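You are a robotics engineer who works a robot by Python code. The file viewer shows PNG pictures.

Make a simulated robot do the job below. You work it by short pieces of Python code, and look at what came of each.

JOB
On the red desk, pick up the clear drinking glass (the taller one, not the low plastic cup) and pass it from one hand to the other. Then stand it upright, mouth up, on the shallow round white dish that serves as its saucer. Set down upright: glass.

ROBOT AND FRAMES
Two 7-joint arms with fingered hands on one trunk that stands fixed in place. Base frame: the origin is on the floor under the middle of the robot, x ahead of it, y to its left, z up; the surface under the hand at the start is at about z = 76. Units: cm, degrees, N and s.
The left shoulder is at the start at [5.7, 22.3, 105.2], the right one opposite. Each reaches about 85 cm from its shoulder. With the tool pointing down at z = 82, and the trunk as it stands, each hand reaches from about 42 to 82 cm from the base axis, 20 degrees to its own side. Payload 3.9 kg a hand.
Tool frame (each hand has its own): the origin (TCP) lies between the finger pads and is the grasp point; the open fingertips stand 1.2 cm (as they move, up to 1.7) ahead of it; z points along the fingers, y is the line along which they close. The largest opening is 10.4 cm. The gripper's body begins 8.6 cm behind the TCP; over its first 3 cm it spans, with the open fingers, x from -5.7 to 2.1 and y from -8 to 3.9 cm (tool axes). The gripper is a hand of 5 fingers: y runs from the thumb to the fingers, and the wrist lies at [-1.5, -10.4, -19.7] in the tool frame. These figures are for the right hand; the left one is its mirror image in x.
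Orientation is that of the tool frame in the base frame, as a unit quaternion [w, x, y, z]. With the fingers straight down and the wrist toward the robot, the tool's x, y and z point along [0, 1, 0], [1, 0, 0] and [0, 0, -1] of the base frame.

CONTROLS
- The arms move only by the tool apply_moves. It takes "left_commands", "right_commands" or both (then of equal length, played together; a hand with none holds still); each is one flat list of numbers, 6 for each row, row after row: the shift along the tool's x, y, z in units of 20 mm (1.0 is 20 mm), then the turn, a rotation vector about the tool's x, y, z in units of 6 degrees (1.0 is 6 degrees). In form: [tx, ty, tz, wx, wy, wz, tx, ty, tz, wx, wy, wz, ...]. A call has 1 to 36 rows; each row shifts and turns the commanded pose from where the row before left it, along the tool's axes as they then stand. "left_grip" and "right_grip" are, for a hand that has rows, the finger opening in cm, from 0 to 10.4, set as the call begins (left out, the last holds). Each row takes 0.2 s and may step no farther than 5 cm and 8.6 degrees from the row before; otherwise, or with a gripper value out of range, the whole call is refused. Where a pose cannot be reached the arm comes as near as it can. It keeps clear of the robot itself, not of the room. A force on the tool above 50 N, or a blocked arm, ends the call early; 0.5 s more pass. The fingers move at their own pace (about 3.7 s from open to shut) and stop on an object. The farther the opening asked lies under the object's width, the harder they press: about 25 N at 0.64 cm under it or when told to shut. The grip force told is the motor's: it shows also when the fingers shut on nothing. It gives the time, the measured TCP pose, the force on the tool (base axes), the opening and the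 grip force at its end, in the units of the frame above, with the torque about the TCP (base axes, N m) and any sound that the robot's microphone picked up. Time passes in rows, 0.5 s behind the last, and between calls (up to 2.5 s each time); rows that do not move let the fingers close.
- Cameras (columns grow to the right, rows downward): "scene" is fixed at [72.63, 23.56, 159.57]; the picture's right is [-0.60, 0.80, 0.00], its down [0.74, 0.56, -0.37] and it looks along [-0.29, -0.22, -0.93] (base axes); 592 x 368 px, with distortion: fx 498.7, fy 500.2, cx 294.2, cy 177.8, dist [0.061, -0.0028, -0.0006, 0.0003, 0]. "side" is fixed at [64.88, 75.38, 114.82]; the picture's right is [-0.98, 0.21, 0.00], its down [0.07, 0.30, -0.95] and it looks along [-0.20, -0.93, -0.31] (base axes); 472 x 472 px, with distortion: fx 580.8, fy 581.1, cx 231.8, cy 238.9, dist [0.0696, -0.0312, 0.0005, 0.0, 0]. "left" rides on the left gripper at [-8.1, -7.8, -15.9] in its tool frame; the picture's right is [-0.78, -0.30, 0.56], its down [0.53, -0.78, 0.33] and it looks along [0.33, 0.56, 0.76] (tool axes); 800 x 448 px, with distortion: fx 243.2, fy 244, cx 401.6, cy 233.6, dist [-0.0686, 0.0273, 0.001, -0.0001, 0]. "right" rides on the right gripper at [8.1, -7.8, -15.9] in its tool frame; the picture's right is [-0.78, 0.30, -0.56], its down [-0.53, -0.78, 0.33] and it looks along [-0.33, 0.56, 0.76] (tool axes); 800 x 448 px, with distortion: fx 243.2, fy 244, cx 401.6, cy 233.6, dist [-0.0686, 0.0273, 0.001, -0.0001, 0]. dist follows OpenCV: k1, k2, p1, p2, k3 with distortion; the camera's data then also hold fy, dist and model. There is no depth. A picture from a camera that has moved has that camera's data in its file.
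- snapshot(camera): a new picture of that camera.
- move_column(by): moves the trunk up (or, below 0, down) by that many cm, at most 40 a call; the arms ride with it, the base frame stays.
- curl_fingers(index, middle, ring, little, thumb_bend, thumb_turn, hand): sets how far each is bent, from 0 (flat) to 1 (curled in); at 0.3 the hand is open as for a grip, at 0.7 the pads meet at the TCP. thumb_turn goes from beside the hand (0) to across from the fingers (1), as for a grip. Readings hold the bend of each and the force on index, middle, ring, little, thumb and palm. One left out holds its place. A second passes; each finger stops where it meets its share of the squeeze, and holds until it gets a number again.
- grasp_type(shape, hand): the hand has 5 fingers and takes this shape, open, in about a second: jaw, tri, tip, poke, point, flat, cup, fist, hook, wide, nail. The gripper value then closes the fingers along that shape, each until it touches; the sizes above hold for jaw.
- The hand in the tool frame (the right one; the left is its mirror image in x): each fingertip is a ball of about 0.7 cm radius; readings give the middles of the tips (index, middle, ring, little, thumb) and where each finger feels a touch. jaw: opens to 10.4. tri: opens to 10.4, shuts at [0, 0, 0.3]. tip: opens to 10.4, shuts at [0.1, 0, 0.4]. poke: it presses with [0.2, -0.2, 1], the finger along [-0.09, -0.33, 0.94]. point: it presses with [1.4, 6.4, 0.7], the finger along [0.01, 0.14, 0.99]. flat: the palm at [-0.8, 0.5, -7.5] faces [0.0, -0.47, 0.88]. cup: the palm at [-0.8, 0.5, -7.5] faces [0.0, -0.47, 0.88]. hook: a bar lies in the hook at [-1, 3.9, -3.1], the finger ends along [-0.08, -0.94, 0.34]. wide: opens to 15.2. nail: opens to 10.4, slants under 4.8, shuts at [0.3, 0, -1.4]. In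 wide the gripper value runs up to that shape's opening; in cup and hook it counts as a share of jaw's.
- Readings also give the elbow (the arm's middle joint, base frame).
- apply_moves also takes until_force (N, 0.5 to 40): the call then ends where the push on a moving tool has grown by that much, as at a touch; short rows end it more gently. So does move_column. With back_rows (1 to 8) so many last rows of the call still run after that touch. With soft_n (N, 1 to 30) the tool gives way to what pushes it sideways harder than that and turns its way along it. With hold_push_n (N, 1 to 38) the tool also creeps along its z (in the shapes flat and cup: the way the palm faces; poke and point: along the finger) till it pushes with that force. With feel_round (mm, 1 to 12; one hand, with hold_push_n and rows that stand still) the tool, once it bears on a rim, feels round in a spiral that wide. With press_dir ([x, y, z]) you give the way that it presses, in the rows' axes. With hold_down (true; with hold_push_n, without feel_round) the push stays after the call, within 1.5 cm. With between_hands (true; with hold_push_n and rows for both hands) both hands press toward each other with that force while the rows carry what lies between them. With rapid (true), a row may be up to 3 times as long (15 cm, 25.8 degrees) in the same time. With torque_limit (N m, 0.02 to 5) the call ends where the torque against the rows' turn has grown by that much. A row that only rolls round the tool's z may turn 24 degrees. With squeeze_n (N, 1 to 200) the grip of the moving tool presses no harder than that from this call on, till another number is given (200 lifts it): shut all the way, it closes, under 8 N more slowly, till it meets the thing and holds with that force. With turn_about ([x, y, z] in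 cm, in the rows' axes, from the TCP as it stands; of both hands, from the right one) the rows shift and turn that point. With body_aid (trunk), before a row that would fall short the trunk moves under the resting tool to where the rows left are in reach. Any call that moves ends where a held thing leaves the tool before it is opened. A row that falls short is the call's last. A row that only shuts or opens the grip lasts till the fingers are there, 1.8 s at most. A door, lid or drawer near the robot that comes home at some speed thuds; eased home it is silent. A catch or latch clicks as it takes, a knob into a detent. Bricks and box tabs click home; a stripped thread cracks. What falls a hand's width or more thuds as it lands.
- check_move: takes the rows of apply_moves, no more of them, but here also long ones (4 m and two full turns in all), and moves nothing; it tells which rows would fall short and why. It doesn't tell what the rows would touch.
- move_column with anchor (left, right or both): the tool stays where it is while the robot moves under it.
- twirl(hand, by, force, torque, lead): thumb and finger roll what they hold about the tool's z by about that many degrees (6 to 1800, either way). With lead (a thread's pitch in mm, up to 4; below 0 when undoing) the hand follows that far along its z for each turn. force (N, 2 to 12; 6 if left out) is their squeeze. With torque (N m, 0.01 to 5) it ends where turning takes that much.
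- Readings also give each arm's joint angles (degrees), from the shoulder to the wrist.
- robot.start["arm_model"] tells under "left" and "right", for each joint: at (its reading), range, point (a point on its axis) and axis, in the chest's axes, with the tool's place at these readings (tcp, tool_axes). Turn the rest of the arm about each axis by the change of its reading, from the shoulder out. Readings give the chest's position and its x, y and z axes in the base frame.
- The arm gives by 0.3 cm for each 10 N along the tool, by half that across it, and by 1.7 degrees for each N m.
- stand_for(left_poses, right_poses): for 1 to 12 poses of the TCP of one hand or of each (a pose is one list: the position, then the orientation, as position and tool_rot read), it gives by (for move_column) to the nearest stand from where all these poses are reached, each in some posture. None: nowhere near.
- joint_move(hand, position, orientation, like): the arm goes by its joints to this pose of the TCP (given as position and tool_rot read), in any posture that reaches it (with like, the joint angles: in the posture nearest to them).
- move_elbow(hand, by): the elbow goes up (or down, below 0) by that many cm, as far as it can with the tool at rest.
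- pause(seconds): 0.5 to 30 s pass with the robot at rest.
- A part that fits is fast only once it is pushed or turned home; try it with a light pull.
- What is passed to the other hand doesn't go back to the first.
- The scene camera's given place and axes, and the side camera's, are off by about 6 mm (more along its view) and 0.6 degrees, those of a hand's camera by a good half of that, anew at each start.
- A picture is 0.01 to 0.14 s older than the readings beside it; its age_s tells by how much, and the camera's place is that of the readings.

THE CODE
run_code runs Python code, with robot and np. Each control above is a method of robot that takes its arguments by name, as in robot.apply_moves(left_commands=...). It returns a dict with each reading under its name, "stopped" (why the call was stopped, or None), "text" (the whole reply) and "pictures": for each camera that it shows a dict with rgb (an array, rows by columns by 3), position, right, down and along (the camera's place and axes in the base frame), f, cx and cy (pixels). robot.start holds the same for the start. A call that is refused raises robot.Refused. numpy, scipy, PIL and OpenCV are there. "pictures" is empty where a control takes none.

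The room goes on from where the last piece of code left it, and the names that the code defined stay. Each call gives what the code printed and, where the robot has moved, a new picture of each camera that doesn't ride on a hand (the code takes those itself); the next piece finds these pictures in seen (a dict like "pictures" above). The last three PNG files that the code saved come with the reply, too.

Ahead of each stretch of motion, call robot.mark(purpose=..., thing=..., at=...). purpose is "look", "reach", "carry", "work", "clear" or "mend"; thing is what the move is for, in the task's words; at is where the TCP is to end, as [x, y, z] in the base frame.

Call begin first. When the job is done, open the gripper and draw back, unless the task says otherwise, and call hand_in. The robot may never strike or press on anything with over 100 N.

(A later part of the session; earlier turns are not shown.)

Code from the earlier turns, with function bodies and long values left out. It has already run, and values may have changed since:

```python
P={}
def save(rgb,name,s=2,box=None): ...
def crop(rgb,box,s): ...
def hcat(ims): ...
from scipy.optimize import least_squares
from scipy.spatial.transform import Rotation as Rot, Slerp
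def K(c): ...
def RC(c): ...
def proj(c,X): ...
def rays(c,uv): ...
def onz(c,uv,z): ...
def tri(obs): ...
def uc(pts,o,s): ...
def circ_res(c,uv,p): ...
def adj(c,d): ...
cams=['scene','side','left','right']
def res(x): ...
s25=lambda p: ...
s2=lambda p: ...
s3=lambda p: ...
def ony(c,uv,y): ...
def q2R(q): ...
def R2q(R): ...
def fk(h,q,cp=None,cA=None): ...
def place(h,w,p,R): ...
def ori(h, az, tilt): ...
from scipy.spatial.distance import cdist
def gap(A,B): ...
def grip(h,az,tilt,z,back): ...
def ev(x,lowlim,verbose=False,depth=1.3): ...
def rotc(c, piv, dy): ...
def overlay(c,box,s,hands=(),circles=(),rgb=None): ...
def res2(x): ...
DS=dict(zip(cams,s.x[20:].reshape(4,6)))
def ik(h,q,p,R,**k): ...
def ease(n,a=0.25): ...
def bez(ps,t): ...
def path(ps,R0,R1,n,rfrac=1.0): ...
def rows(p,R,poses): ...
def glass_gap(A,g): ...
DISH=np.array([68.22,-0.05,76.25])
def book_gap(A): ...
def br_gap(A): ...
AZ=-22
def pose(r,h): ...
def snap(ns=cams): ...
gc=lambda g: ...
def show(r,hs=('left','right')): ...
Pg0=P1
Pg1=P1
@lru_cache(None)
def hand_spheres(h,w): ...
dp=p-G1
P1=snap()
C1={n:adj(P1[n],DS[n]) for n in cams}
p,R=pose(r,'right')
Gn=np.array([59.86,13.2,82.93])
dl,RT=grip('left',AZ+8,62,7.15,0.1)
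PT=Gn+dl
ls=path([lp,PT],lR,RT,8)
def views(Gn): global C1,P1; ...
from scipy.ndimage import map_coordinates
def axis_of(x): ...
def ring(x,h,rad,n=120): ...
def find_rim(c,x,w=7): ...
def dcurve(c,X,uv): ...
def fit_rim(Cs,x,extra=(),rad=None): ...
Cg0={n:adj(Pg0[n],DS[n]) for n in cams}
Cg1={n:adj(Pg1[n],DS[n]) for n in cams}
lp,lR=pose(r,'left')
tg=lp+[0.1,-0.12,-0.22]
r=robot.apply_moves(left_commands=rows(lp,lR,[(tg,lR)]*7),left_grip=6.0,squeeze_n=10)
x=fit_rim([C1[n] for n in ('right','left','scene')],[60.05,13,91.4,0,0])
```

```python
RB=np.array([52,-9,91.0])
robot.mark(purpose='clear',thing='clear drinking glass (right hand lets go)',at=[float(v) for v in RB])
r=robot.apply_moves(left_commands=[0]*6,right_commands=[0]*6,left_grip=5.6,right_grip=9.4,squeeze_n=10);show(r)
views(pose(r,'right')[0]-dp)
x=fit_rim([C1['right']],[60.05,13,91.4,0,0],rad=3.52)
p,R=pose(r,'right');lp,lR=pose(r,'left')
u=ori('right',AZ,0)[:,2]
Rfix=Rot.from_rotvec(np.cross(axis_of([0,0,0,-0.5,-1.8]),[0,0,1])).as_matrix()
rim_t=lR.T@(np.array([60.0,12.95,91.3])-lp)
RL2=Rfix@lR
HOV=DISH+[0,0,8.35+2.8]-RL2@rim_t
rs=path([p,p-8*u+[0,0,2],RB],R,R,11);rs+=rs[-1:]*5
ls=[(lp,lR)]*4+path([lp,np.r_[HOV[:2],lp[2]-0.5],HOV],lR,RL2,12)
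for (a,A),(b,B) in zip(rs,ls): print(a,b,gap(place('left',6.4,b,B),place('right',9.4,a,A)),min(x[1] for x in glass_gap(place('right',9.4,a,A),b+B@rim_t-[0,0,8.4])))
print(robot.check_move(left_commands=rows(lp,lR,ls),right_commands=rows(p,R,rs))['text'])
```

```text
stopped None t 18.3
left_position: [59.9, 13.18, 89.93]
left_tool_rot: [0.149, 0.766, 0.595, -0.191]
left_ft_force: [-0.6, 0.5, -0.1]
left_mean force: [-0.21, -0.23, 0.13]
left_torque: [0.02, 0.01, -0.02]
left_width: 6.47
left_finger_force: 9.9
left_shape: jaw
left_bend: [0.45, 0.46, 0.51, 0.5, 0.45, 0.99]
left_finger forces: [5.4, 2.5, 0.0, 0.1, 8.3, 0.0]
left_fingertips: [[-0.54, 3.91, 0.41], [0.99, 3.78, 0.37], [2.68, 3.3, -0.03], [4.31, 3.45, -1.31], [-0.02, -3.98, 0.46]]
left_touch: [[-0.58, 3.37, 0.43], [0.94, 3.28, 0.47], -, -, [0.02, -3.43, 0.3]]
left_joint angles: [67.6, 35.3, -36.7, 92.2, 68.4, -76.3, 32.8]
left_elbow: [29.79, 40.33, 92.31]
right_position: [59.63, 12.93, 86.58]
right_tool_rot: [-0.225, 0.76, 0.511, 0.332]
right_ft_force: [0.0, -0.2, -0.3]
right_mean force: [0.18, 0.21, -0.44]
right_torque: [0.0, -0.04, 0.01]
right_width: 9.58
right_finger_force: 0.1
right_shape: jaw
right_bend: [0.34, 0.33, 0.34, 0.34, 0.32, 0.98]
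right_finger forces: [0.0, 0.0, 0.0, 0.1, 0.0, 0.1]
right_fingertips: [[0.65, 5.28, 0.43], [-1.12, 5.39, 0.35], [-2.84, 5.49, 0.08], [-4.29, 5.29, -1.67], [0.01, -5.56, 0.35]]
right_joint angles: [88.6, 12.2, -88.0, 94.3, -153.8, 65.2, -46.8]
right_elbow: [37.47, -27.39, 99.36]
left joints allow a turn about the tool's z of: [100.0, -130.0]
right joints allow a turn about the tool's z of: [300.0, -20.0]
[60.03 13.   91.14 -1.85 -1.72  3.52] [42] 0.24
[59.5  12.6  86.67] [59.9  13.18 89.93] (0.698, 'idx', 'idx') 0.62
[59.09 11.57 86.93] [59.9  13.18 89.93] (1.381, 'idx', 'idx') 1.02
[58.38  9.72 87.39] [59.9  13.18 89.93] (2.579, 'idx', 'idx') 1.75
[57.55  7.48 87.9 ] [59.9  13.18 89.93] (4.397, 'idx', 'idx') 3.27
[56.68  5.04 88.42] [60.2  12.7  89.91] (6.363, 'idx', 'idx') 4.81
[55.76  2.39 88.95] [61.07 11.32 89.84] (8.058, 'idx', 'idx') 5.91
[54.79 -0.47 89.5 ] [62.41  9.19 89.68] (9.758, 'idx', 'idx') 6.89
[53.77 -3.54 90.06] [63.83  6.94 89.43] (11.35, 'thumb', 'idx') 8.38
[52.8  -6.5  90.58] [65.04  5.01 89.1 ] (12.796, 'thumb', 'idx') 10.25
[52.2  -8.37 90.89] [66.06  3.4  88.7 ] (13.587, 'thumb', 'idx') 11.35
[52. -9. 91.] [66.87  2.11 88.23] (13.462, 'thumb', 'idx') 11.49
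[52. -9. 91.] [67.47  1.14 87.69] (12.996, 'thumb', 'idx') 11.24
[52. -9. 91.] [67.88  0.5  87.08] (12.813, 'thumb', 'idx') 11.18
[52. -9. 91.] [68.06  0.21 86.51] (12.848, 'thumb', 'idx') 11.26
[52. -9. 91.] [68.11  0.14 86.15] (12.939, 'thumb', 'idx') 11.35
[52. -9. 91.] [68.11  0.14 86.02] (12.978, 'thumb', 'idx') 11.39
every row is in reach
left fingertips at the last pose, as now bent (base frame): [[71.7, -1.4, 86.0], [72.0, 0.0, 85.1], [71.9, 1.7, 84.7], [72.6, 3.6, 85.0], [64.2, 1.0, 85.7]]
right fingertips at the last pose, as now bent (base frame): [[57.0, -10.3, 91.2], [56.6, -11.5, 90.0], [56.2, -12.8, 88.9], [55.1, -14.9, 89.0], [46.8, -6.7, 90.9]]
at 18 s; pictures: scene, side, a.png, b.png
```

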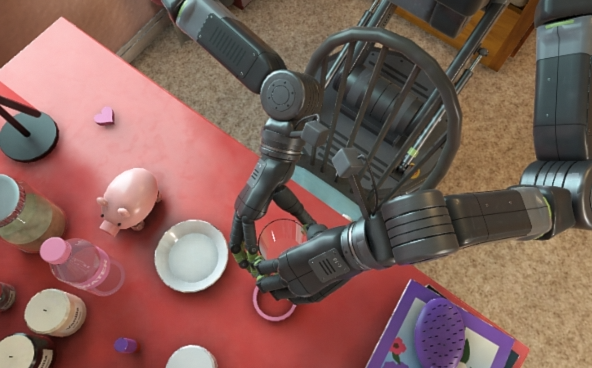

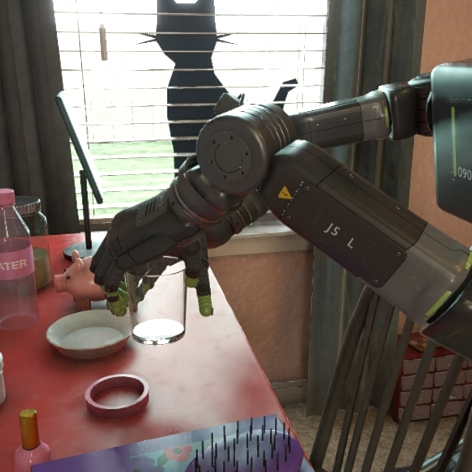

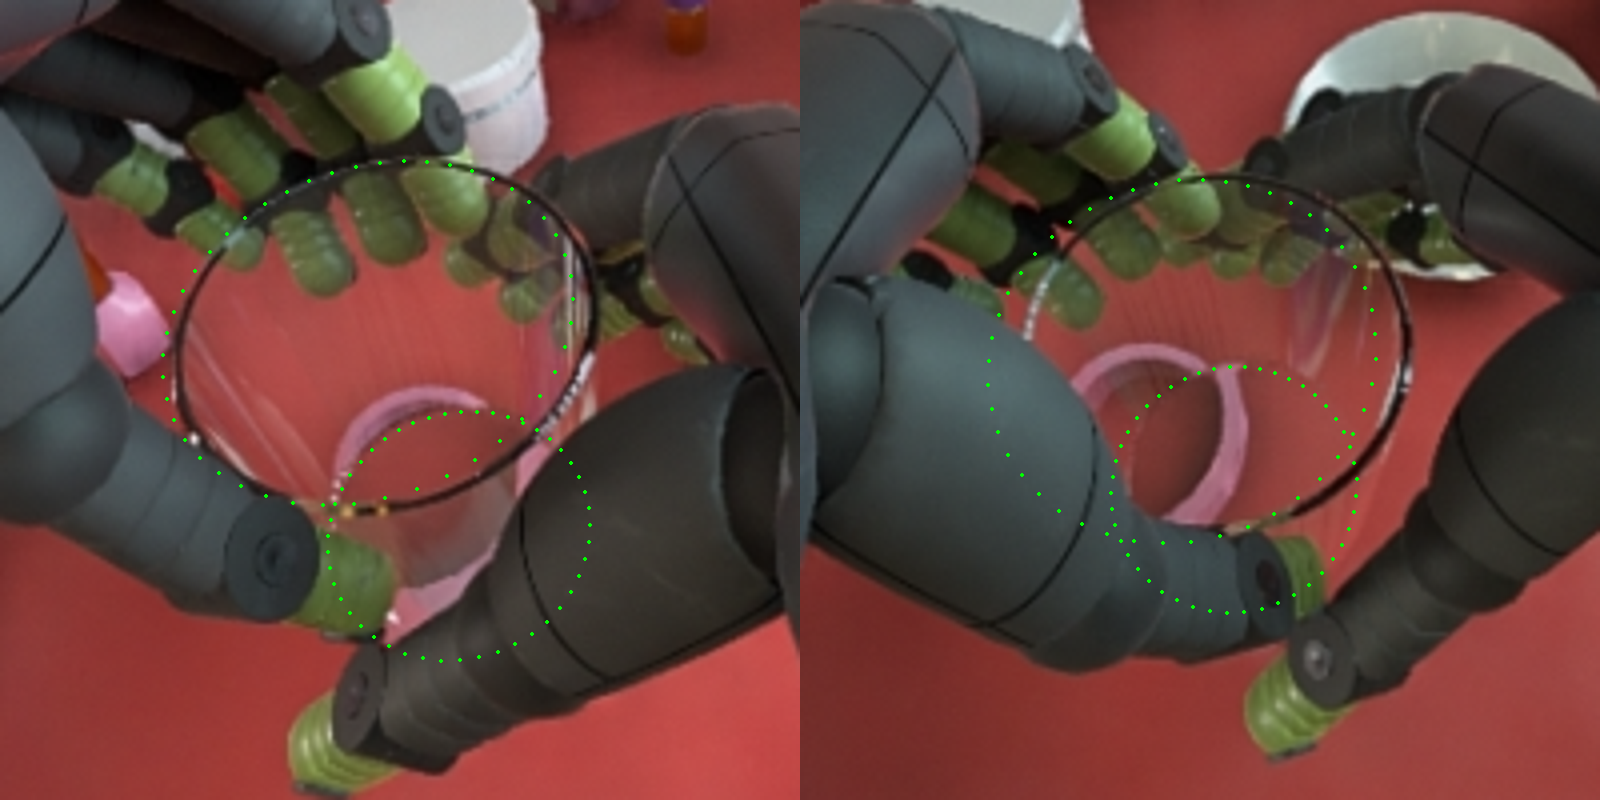

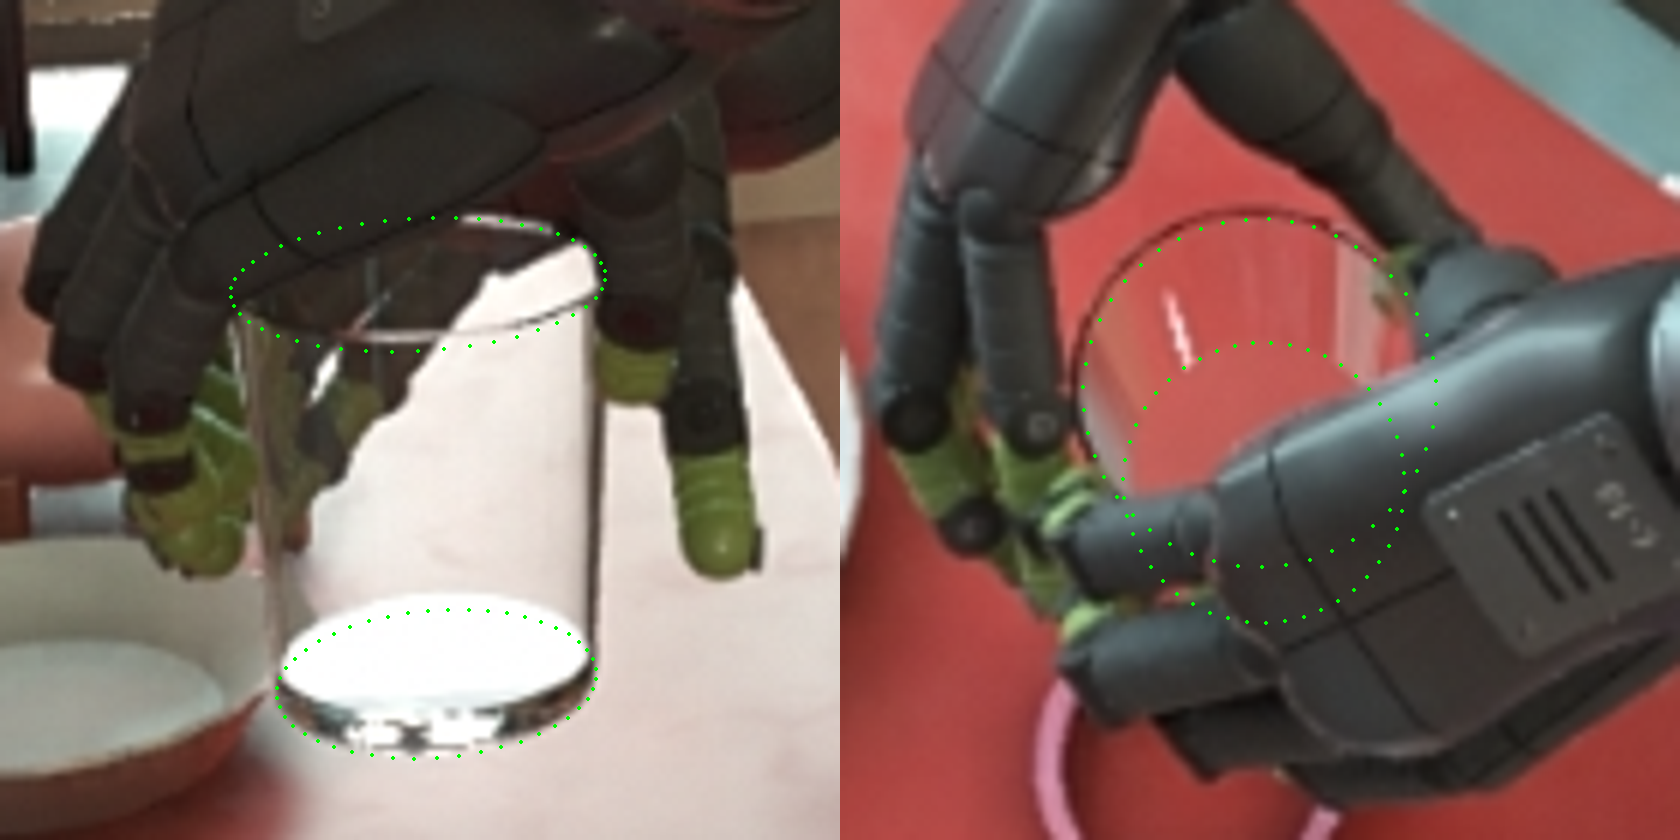

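```python
robot.mark(purpose='carry',thing='clear drinking glass, onto the white dish',at=[float(v) for v in HOV-[0,0,2.8]])
r=robot.apply_moves(left_commands=rows(lp,lR,ls),right_commands=rows(p,R,rs));show(r);print(HOV,R2q(RL2))
lp,lR=pose(r,'left');rimc=lp+lR@rim_t;print(rimc)
gc0=gc
gc=lambda g:gc0(g)+[(DISH[0],DISH[1],77.98,6.0),(DISH[0],DISH[1],76.25,4.13)]
views(rimc-[0,0,8.42])
x=fit_rim([C1[n] for n in ('right','left','scene')],[*rimc,0,0],rad=3.52);fit_rim([C1['right']],x,rad=3.52);fit_rim([C1['left']],x,rad=3.52)
```

```text
stopped None t 22.5
left_position: [68.25, 0.29, 86.09]
left_tool_rot: [0.154, 0.764, 0.594, -0.2]
left_ft_force: [-0.7, -1.1, 0.7]
left_torque: [-0.01, -0.02, 0.03]
left_width: 6.31
left_finger_force: 10.4
left_shape: jaw
left_bend: [0.45, 0.46, 0.51, 0.5, 0.46, 0.99]
left_finger forces: [5.5, 2.8, 0.0, 0.1, 8.1, 0.0]
left_fingertips: [[-0.54, 3.91, 0.41], [1.14, 3.87, 0.38], [2.68, 3.3, -0.03], [4.27, 3.47, -1.19], [0.02, -3.96, 0.28]]
left_touch: [[-0.63, 3.49, 0.37], [0.93, 3.38, 0.47], -, -, [0.02, -3.42, 0.34]]
left_joint angles: [75.6, 13.2, -45.3, 64.4, 60.1, -65.6, 29.3]
left_elbow: [36.11, 28.61, 93.53]
right_position: [51.83, -8.94, 91.06]
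right_tool_rot: [-0.226, 0.761, 0.51, 0.333]
right_ft_force: [0.2, -0.2, 0.8]
right_torque: [0.0, -0.03, -0.03]
right_width: 9.54
right_finger_force: 0.1
right_shape: jaw
right_bend: [0.34, 0.33, 0.34, 0.35, 0.33, 0.98]
right_finger forces: [0.1, 0.1, 0.1, 0.1, 0.0, 0.1]
right_fingertips: [[0.66, 5.43, 0.37], [-1.12, 5.39, 0.35], [-2.84, 5.49, 0.08], [-4.29, 5.29, -1.67], [0.01, -5.56, 0.35]]
right_joint angles: [91.6, 54.9, -84.6, 129.8, -144.2, 60.5, -53.3]
right_elbow: [25.82, -47.91, 102.47]
left joints allow a turn about the tool's z of: [50.0, -80.0]
right joints allow a turn about the tool's z of: [360.0, -170.0]
[68.11  0.14 86.02] [0.1584573423041215, 0.7629302839567124, 0.5927304343165499, -0.20371373229745407]
[68.36  0.09 87.46]
[68.25  0.01 87.48  0.3  -3.12  3.52] [11, 40, 10] 0.25
[ 63.89  -0.46  91.42 -12.7   41.29   3.52] [16] 0.32
[67.83  0.39 88.72  5.8  -5.54  3.52] [37] 0.25
at 23 s; pictures: scene, side, a.png, b.png
```

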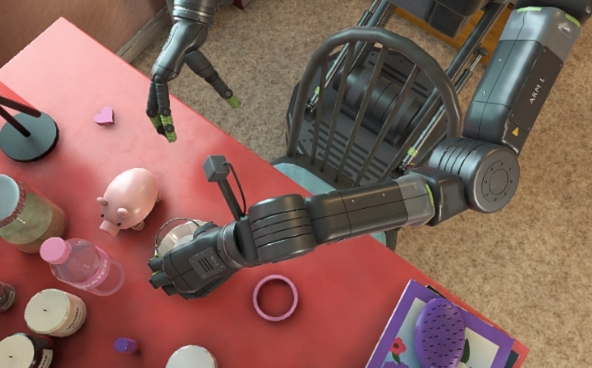

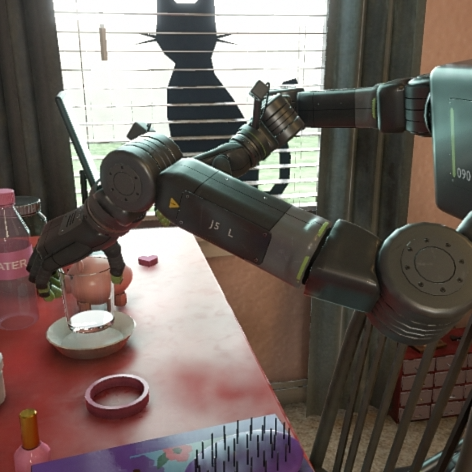

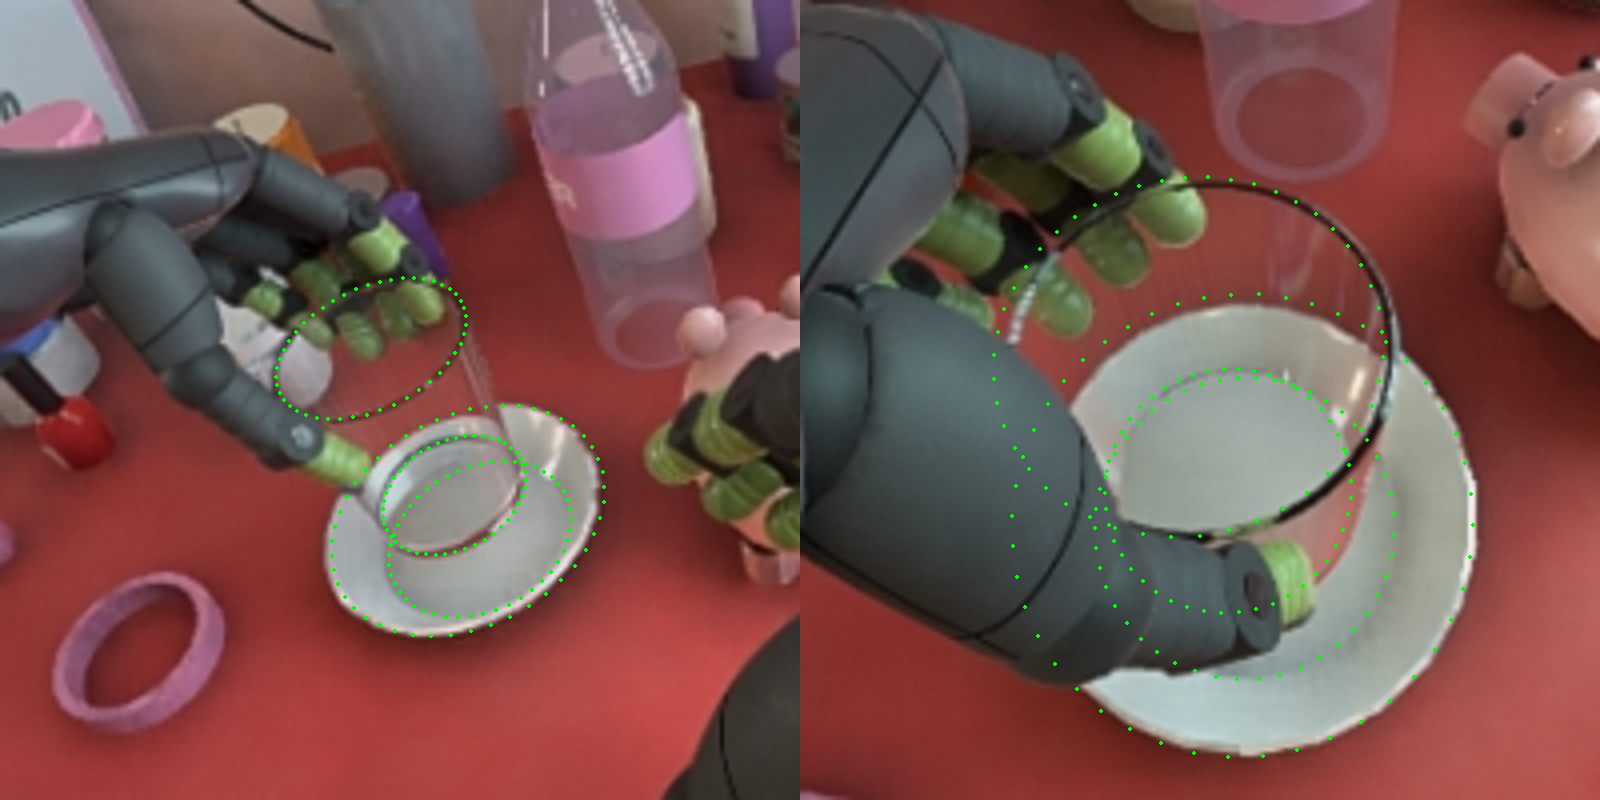

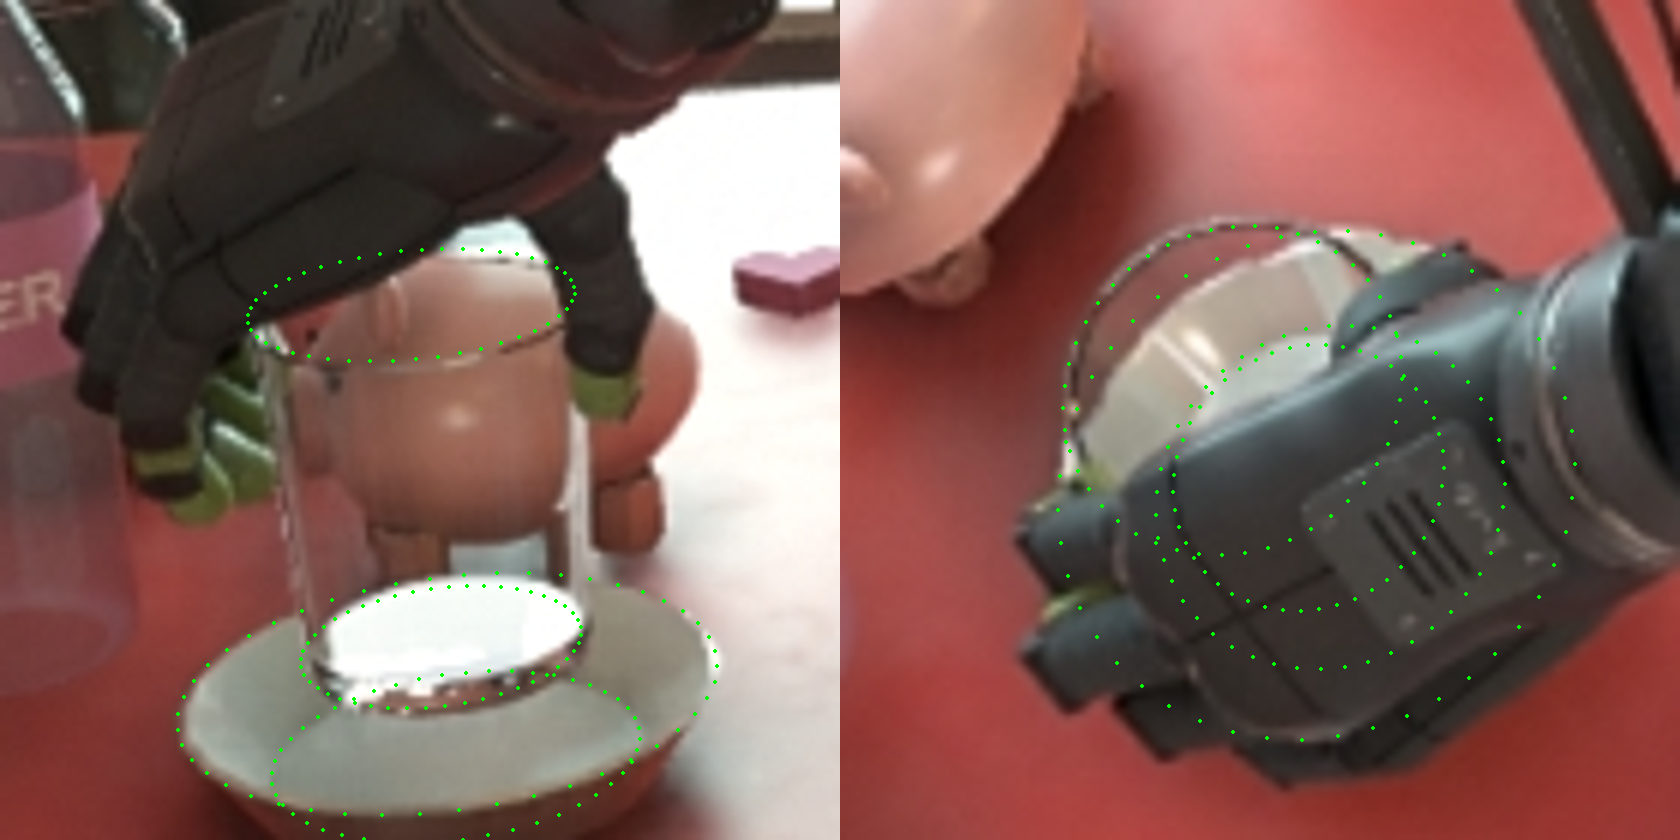

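```python
dz=np.cumsum([.25,.45,.45,.4,.3,.2]+[.1]*10)
ls=[(lp+np.array([-0.05,-0.05,0])*min(1,d/1.5)-[0,0,d],lR) for d in dz]
r=robot.apply_moves(left_commands=rows(lp,lR,ls),until_force=2.5);show(r,['left'])
lp,lR=pose(r,'left');rimc=lp+lR@rim_t;print(rimc)
views(DISH)
```

```text
stopped stopped in row 16 (left hand): the force on the tool changed by as much as was asked; the commanded pose now lies on the row's line, as far along as the tool got t 26.3
left_position: [68.11, 0.03, 83.32]
left_tool_rot: [0.158, 0.763, 0.593, -0.203]
left_ft_force: [0.5, -0.6, 1.4]
left_torque: [0.0, -0.08, 0.01]
left_width: 6.25
left_finger_force: 9.7
left_shape: jaw
left_bend: [0.45, 0.46, 0.51, 0.5, 0.47, 0.99]
left_finger forces: [5.8, 2.7, 0.0, 0.0, 8.7, 0.1]
left_fingertips: [[-0.54, 3.91, 0.41], [1.07, 3.77, 0.36], [2.68, 3.3, -0.03], [4.27, 3.47, -1.19], [-0.08, -3.99, 0.3]]
left_touch: [[-0.57, 3.37, 0.46], [0.81, 3.4, 0.5], -, -, [-0.08, -3.41, 0.26]]
left_joint angles: [72.9, 13.0, -45.3, 63.7, 59.6, -63.0, 28.0]
left_elbow: [35.2, 28.1, 91.95]
left joints allow a turn about the tool's z of: [50.0, -80.0]
stopped in row 16 (left hand): the force on the tool changed by as much as was asked; the commanded pose now lies on the row's line, as far along as the tool got
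[68.22 -0.16 84.7 ]
at 26 s; pictures: scene, side, a.png, b.png
```

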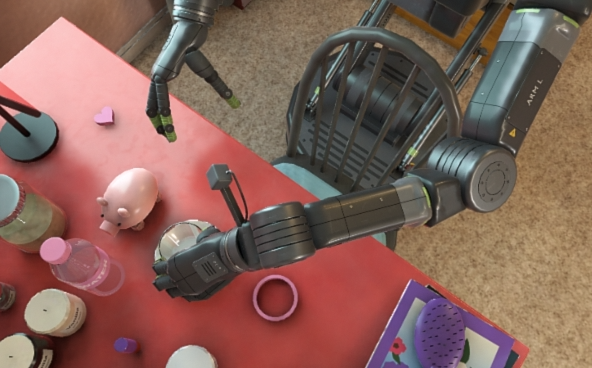

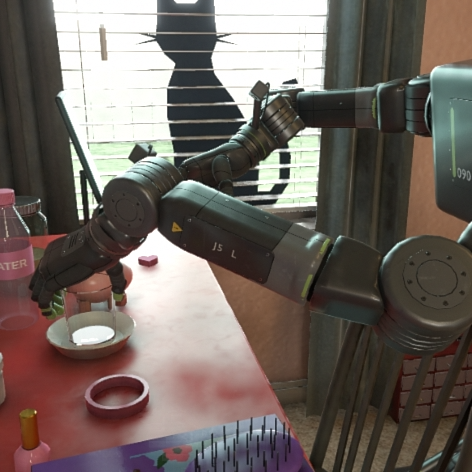

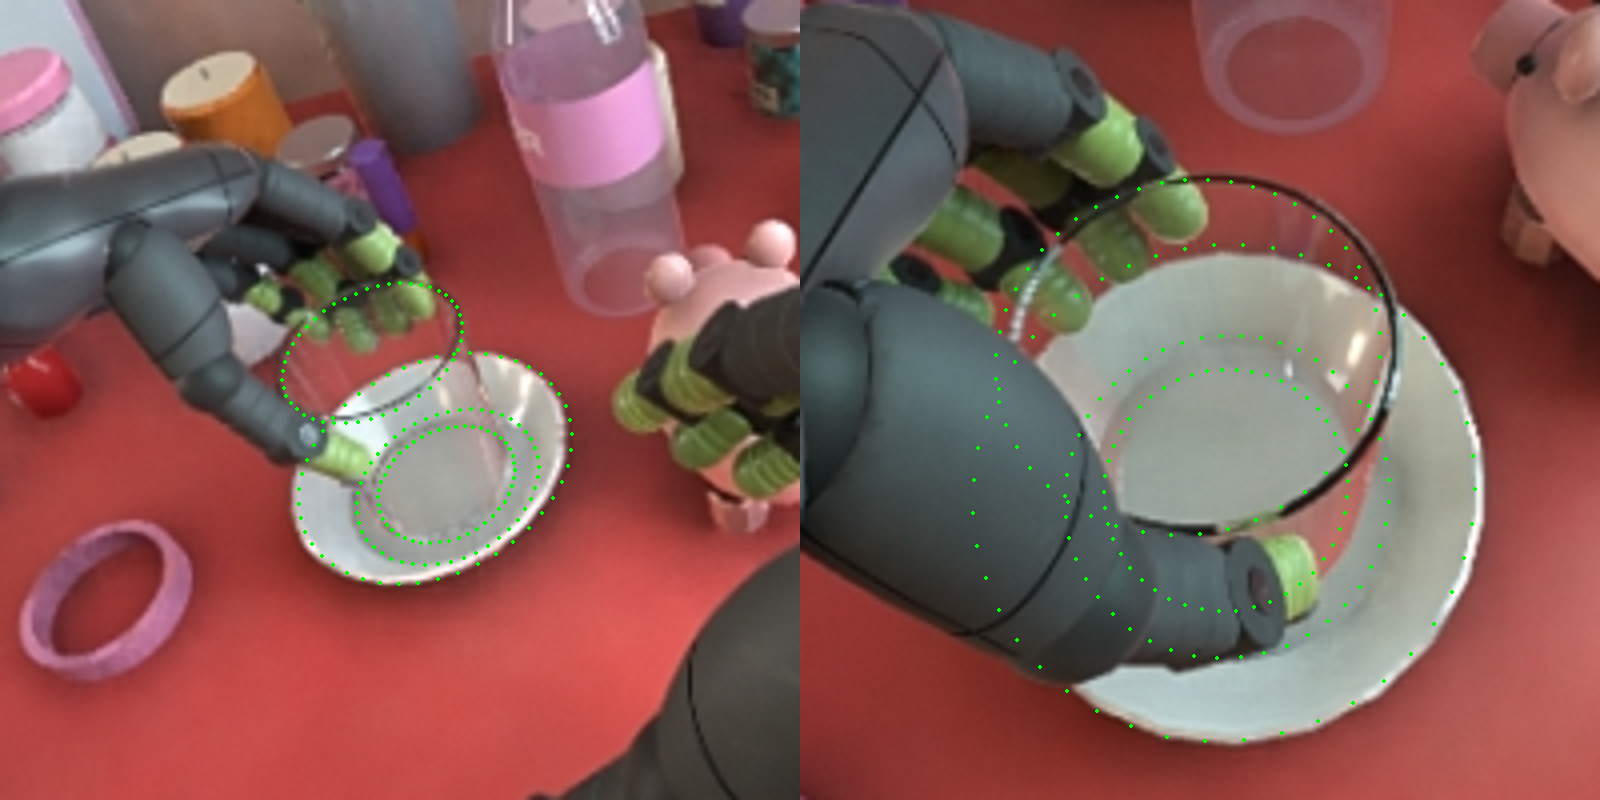

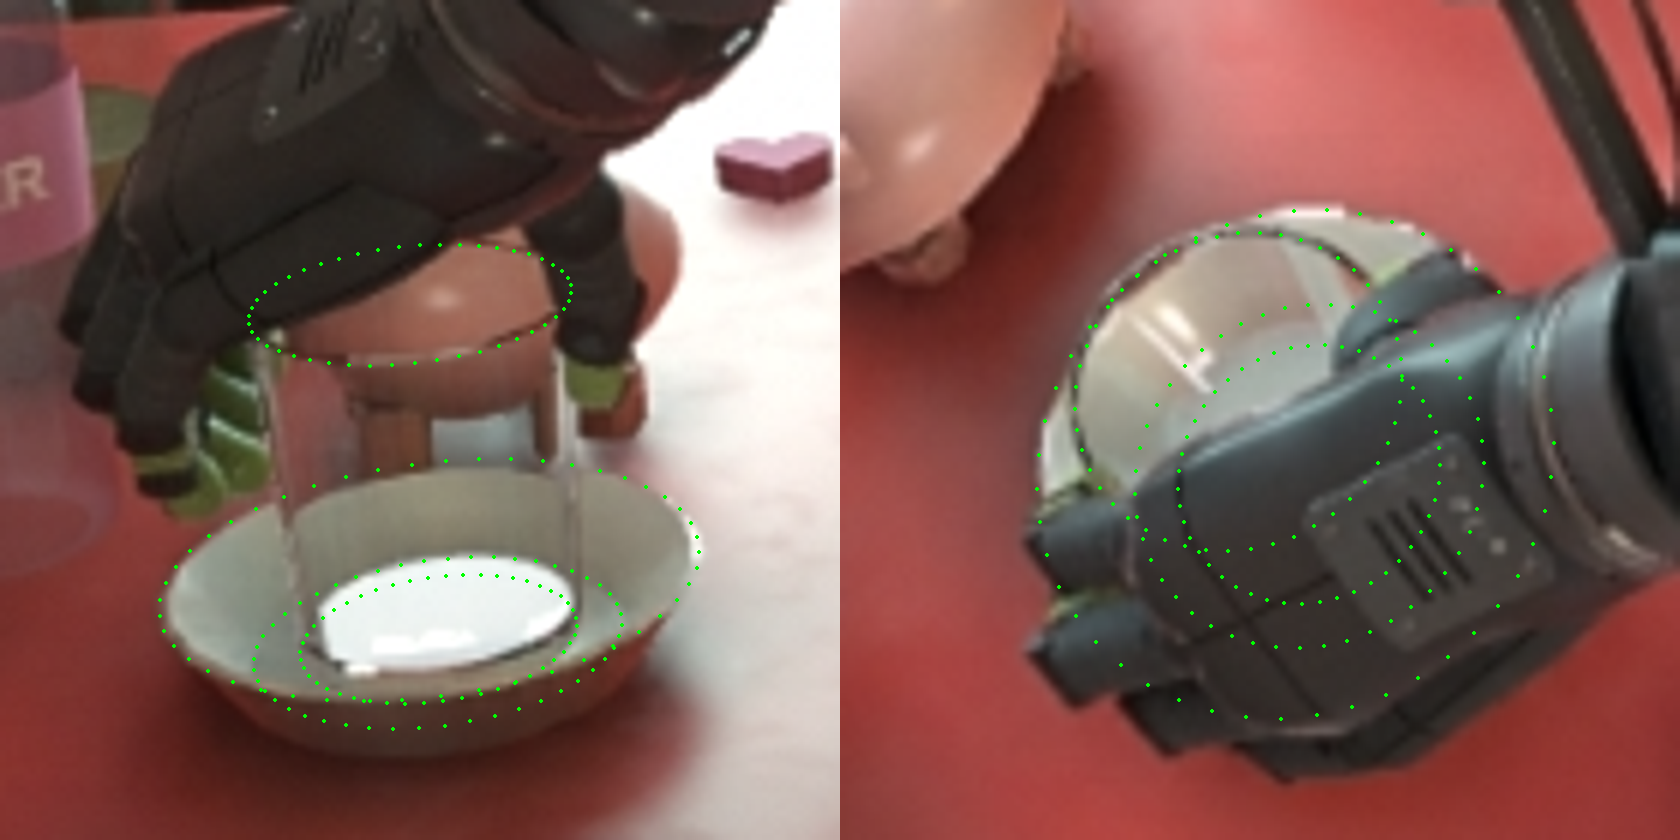

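```python
LB=np.array([61,14,97.0])
ls=path([lp,lp-10*lR[:,2],LB],lR,lR,11)
g=[min(x[1] for x in glass_gap(place('left',9.4,b,B),DISH)) for b,B in ls];print(g)
c=robot.check_move(left_commands=rows(lp,lR,ls))['text'];print(c)
assert min(g)>0.4 and c.startswith('every row')
robot.mark(purpose='clear',thing='clear drinking glass on the white dish',at=[float(v) for v in LB])
r=robot.apply_moves(left_commands=[0]*6,left_grip=9.4);print(r['left_width'],r['left_finger forces'])
assert r['left_width']>8.9 and max(r['left_finger forces'])<0.6
r=robot.apply_moves(left_commands=rows(lp,lR,ls));show(r)
views(DISH)
x=fit_rim([C1[n] for n in ('right','left','scene')],[DISH[0],DISH[1],84.7,0,0],rad=3.52)
hcat([crop(P['scene']['rgb'],(0,0,592,368),1.4),crop(P1['scene']['rgb'],(0,0,592,368),1.4)]).save('c.png')
```

```text
[0.74, 0.84, 1.57, 3.0, 4.74, 6.57, 8.52, 10.6, 12.61, 13.88, 14.32]
every row is in reach
left fingertips at the last pose, as now bent (base frame): [[64.5, 12.4, 96.9], [64.8, 13.9, 96.1], [64.7, 15.5, 95.6], [65.4, 17.4, 95.9], [57.0, 14.8, 96.8]]
9.53 [0.0, 0.0, 0.0, 0.1, 0.1, 0.0]
stopped None t 31.1
left_position: [60.87, 13.99, 96.99]
left_tool_rot: [0.158, 0.763, 0.593, -0.204]
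left_ft_force: [0.0, -0.1, 0.4]
left_torque: [-0.02, -0.02, 0.0]
left_width: 9.53
left_finger_force: 0.0
left_shape: jaw
left_bend: [0.33, 0.34, 0.34, 0.35, 0.33, 0.98]
left_finger forces: [0.1, 0.0, 0.1, 0.1, 0.0, 0.0]
left_fingertips: [[-0.62, 5.36, 0.46], [1.06, 5.42, 0.45], [2.76, 5.35, 0.11], [4.29, 5.42, -1.69], [0.0, -5.49, 0.27]]
left_joint angles: [75.9, 33.4, -33.7, 87.0, 72.1, -83.3, 32.5]
left_elbow: [31.78, 39.18, 95.48]
right_position: [51.84, -8.91, 91.06]
right_tool_rot: [-0.226, 0.761, 0.51, 0.333]
right_ft_force: [-0.1, -0.3, -0.2]
right_torque: [0.03, -0.04, -0.01]
right_width: 9.54
right_finger_force: 0.1
right_shape: jaw
right_bend: [0.34, 0.33, 0.34, 0.35, 0.33, 0.98]
right_finger forces: [0.1, 0.0, 0.1, 0.1, 0.0, 0.0]
right_fingertips: [[0.66, 5.43, 0.37], [-1.12, 5.39, 0.35], [-2.84, 5.49, 0.08], [-4.29, 5.29, -1.67], [0.01, -5.56, 0.35]]
right_joint angles: [91.6, 54.9, -84.6, 129.7, -144.2, 60.4, -53.4]
right_elbow: [25.82, -47.91, 102.47]
left joints allow a turn about the tool's z of: [90.0, -120.0]
[68.07 -0.05 84.96  0.36 -2.29  3.52] [40, 37, 60] 0.34
at 31 s; pictures: scene, side, a.png, b.png, c.png
```

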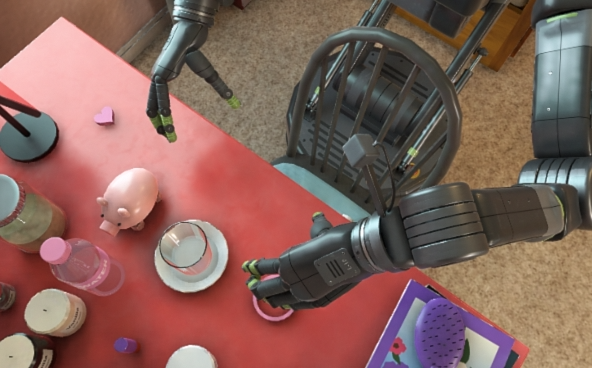

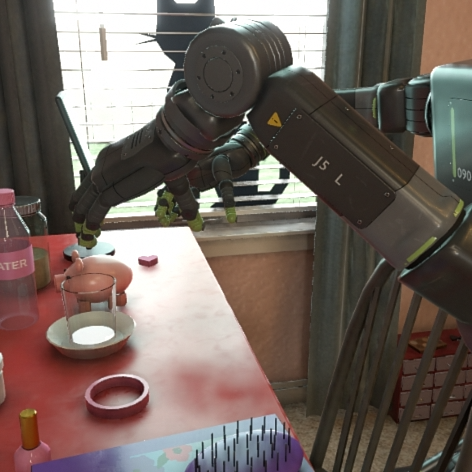

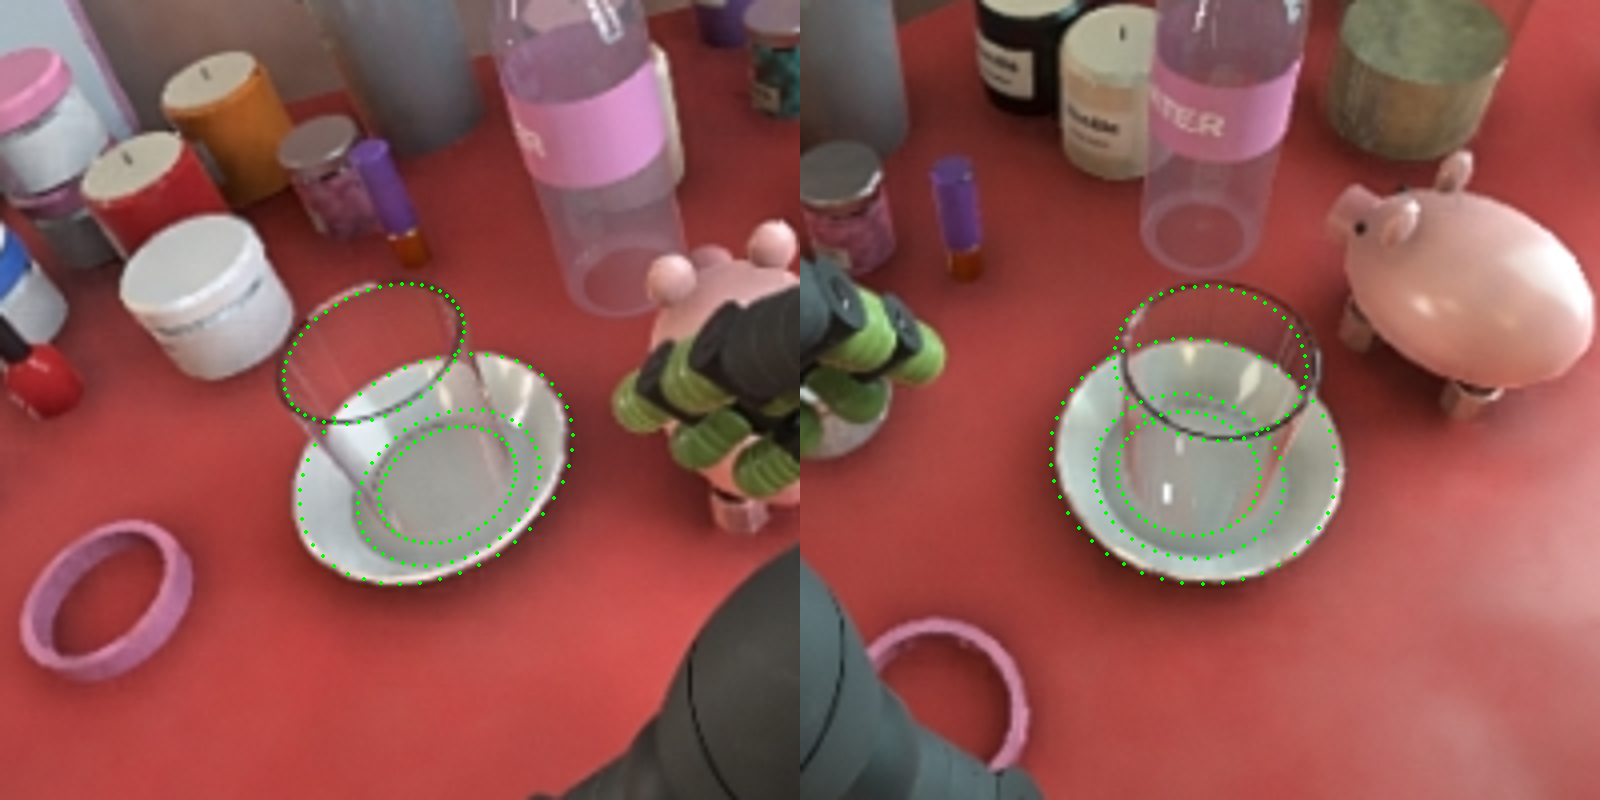

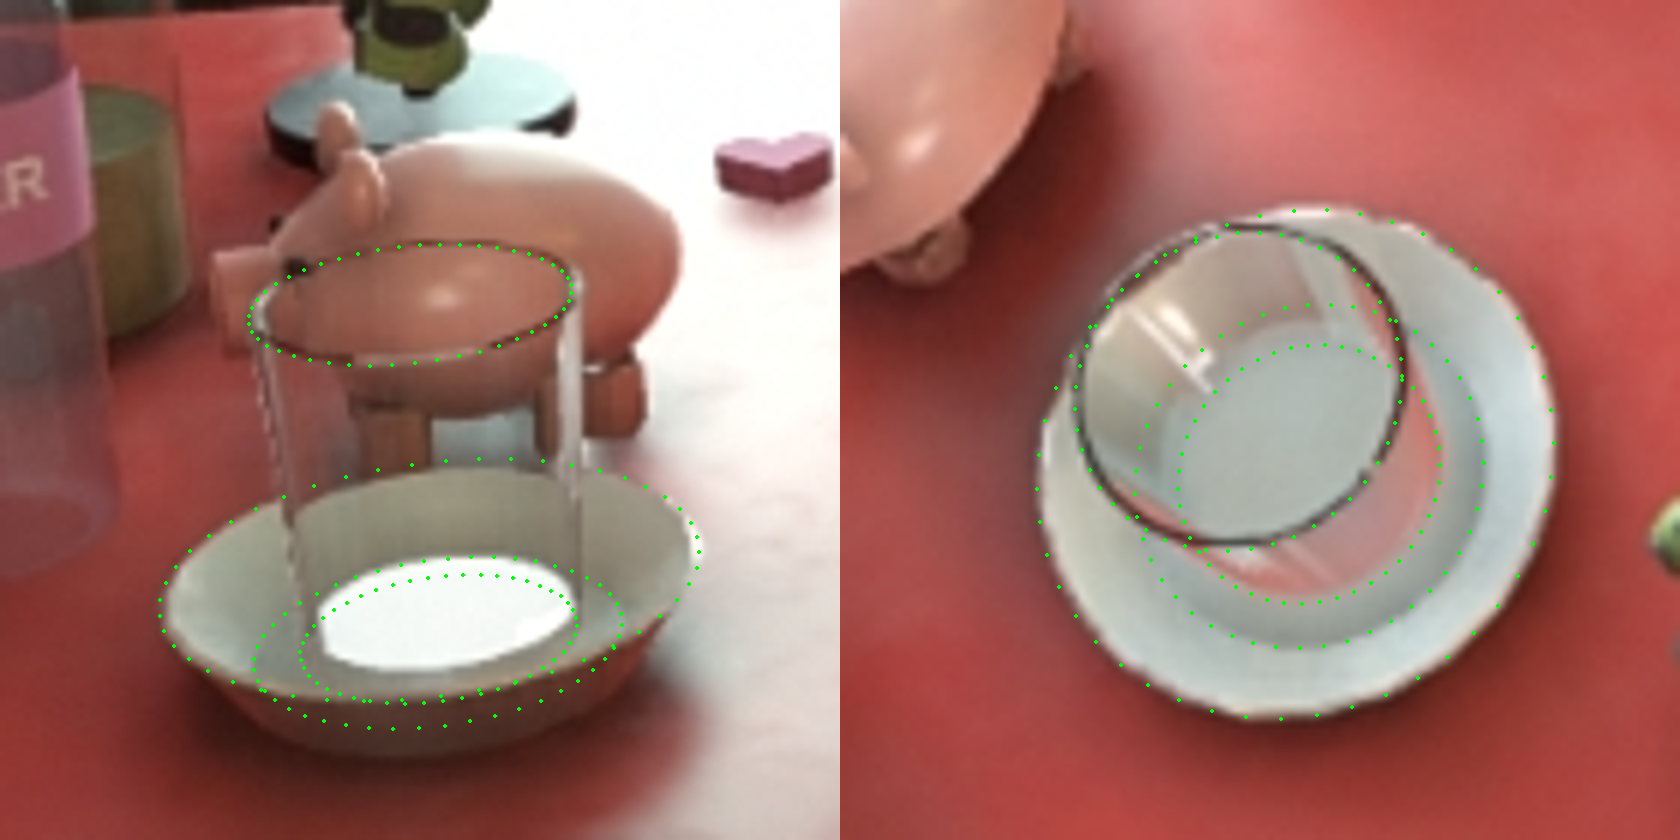

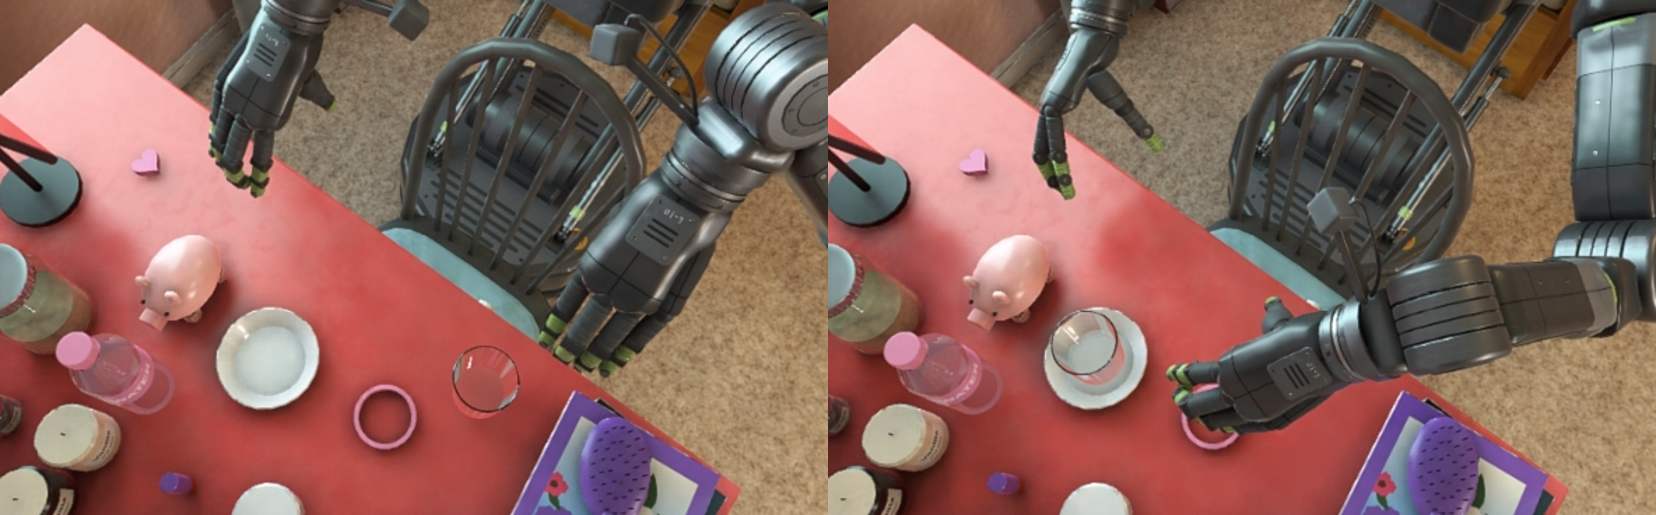

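Request:
hand_in()

```text
Handed in.
```

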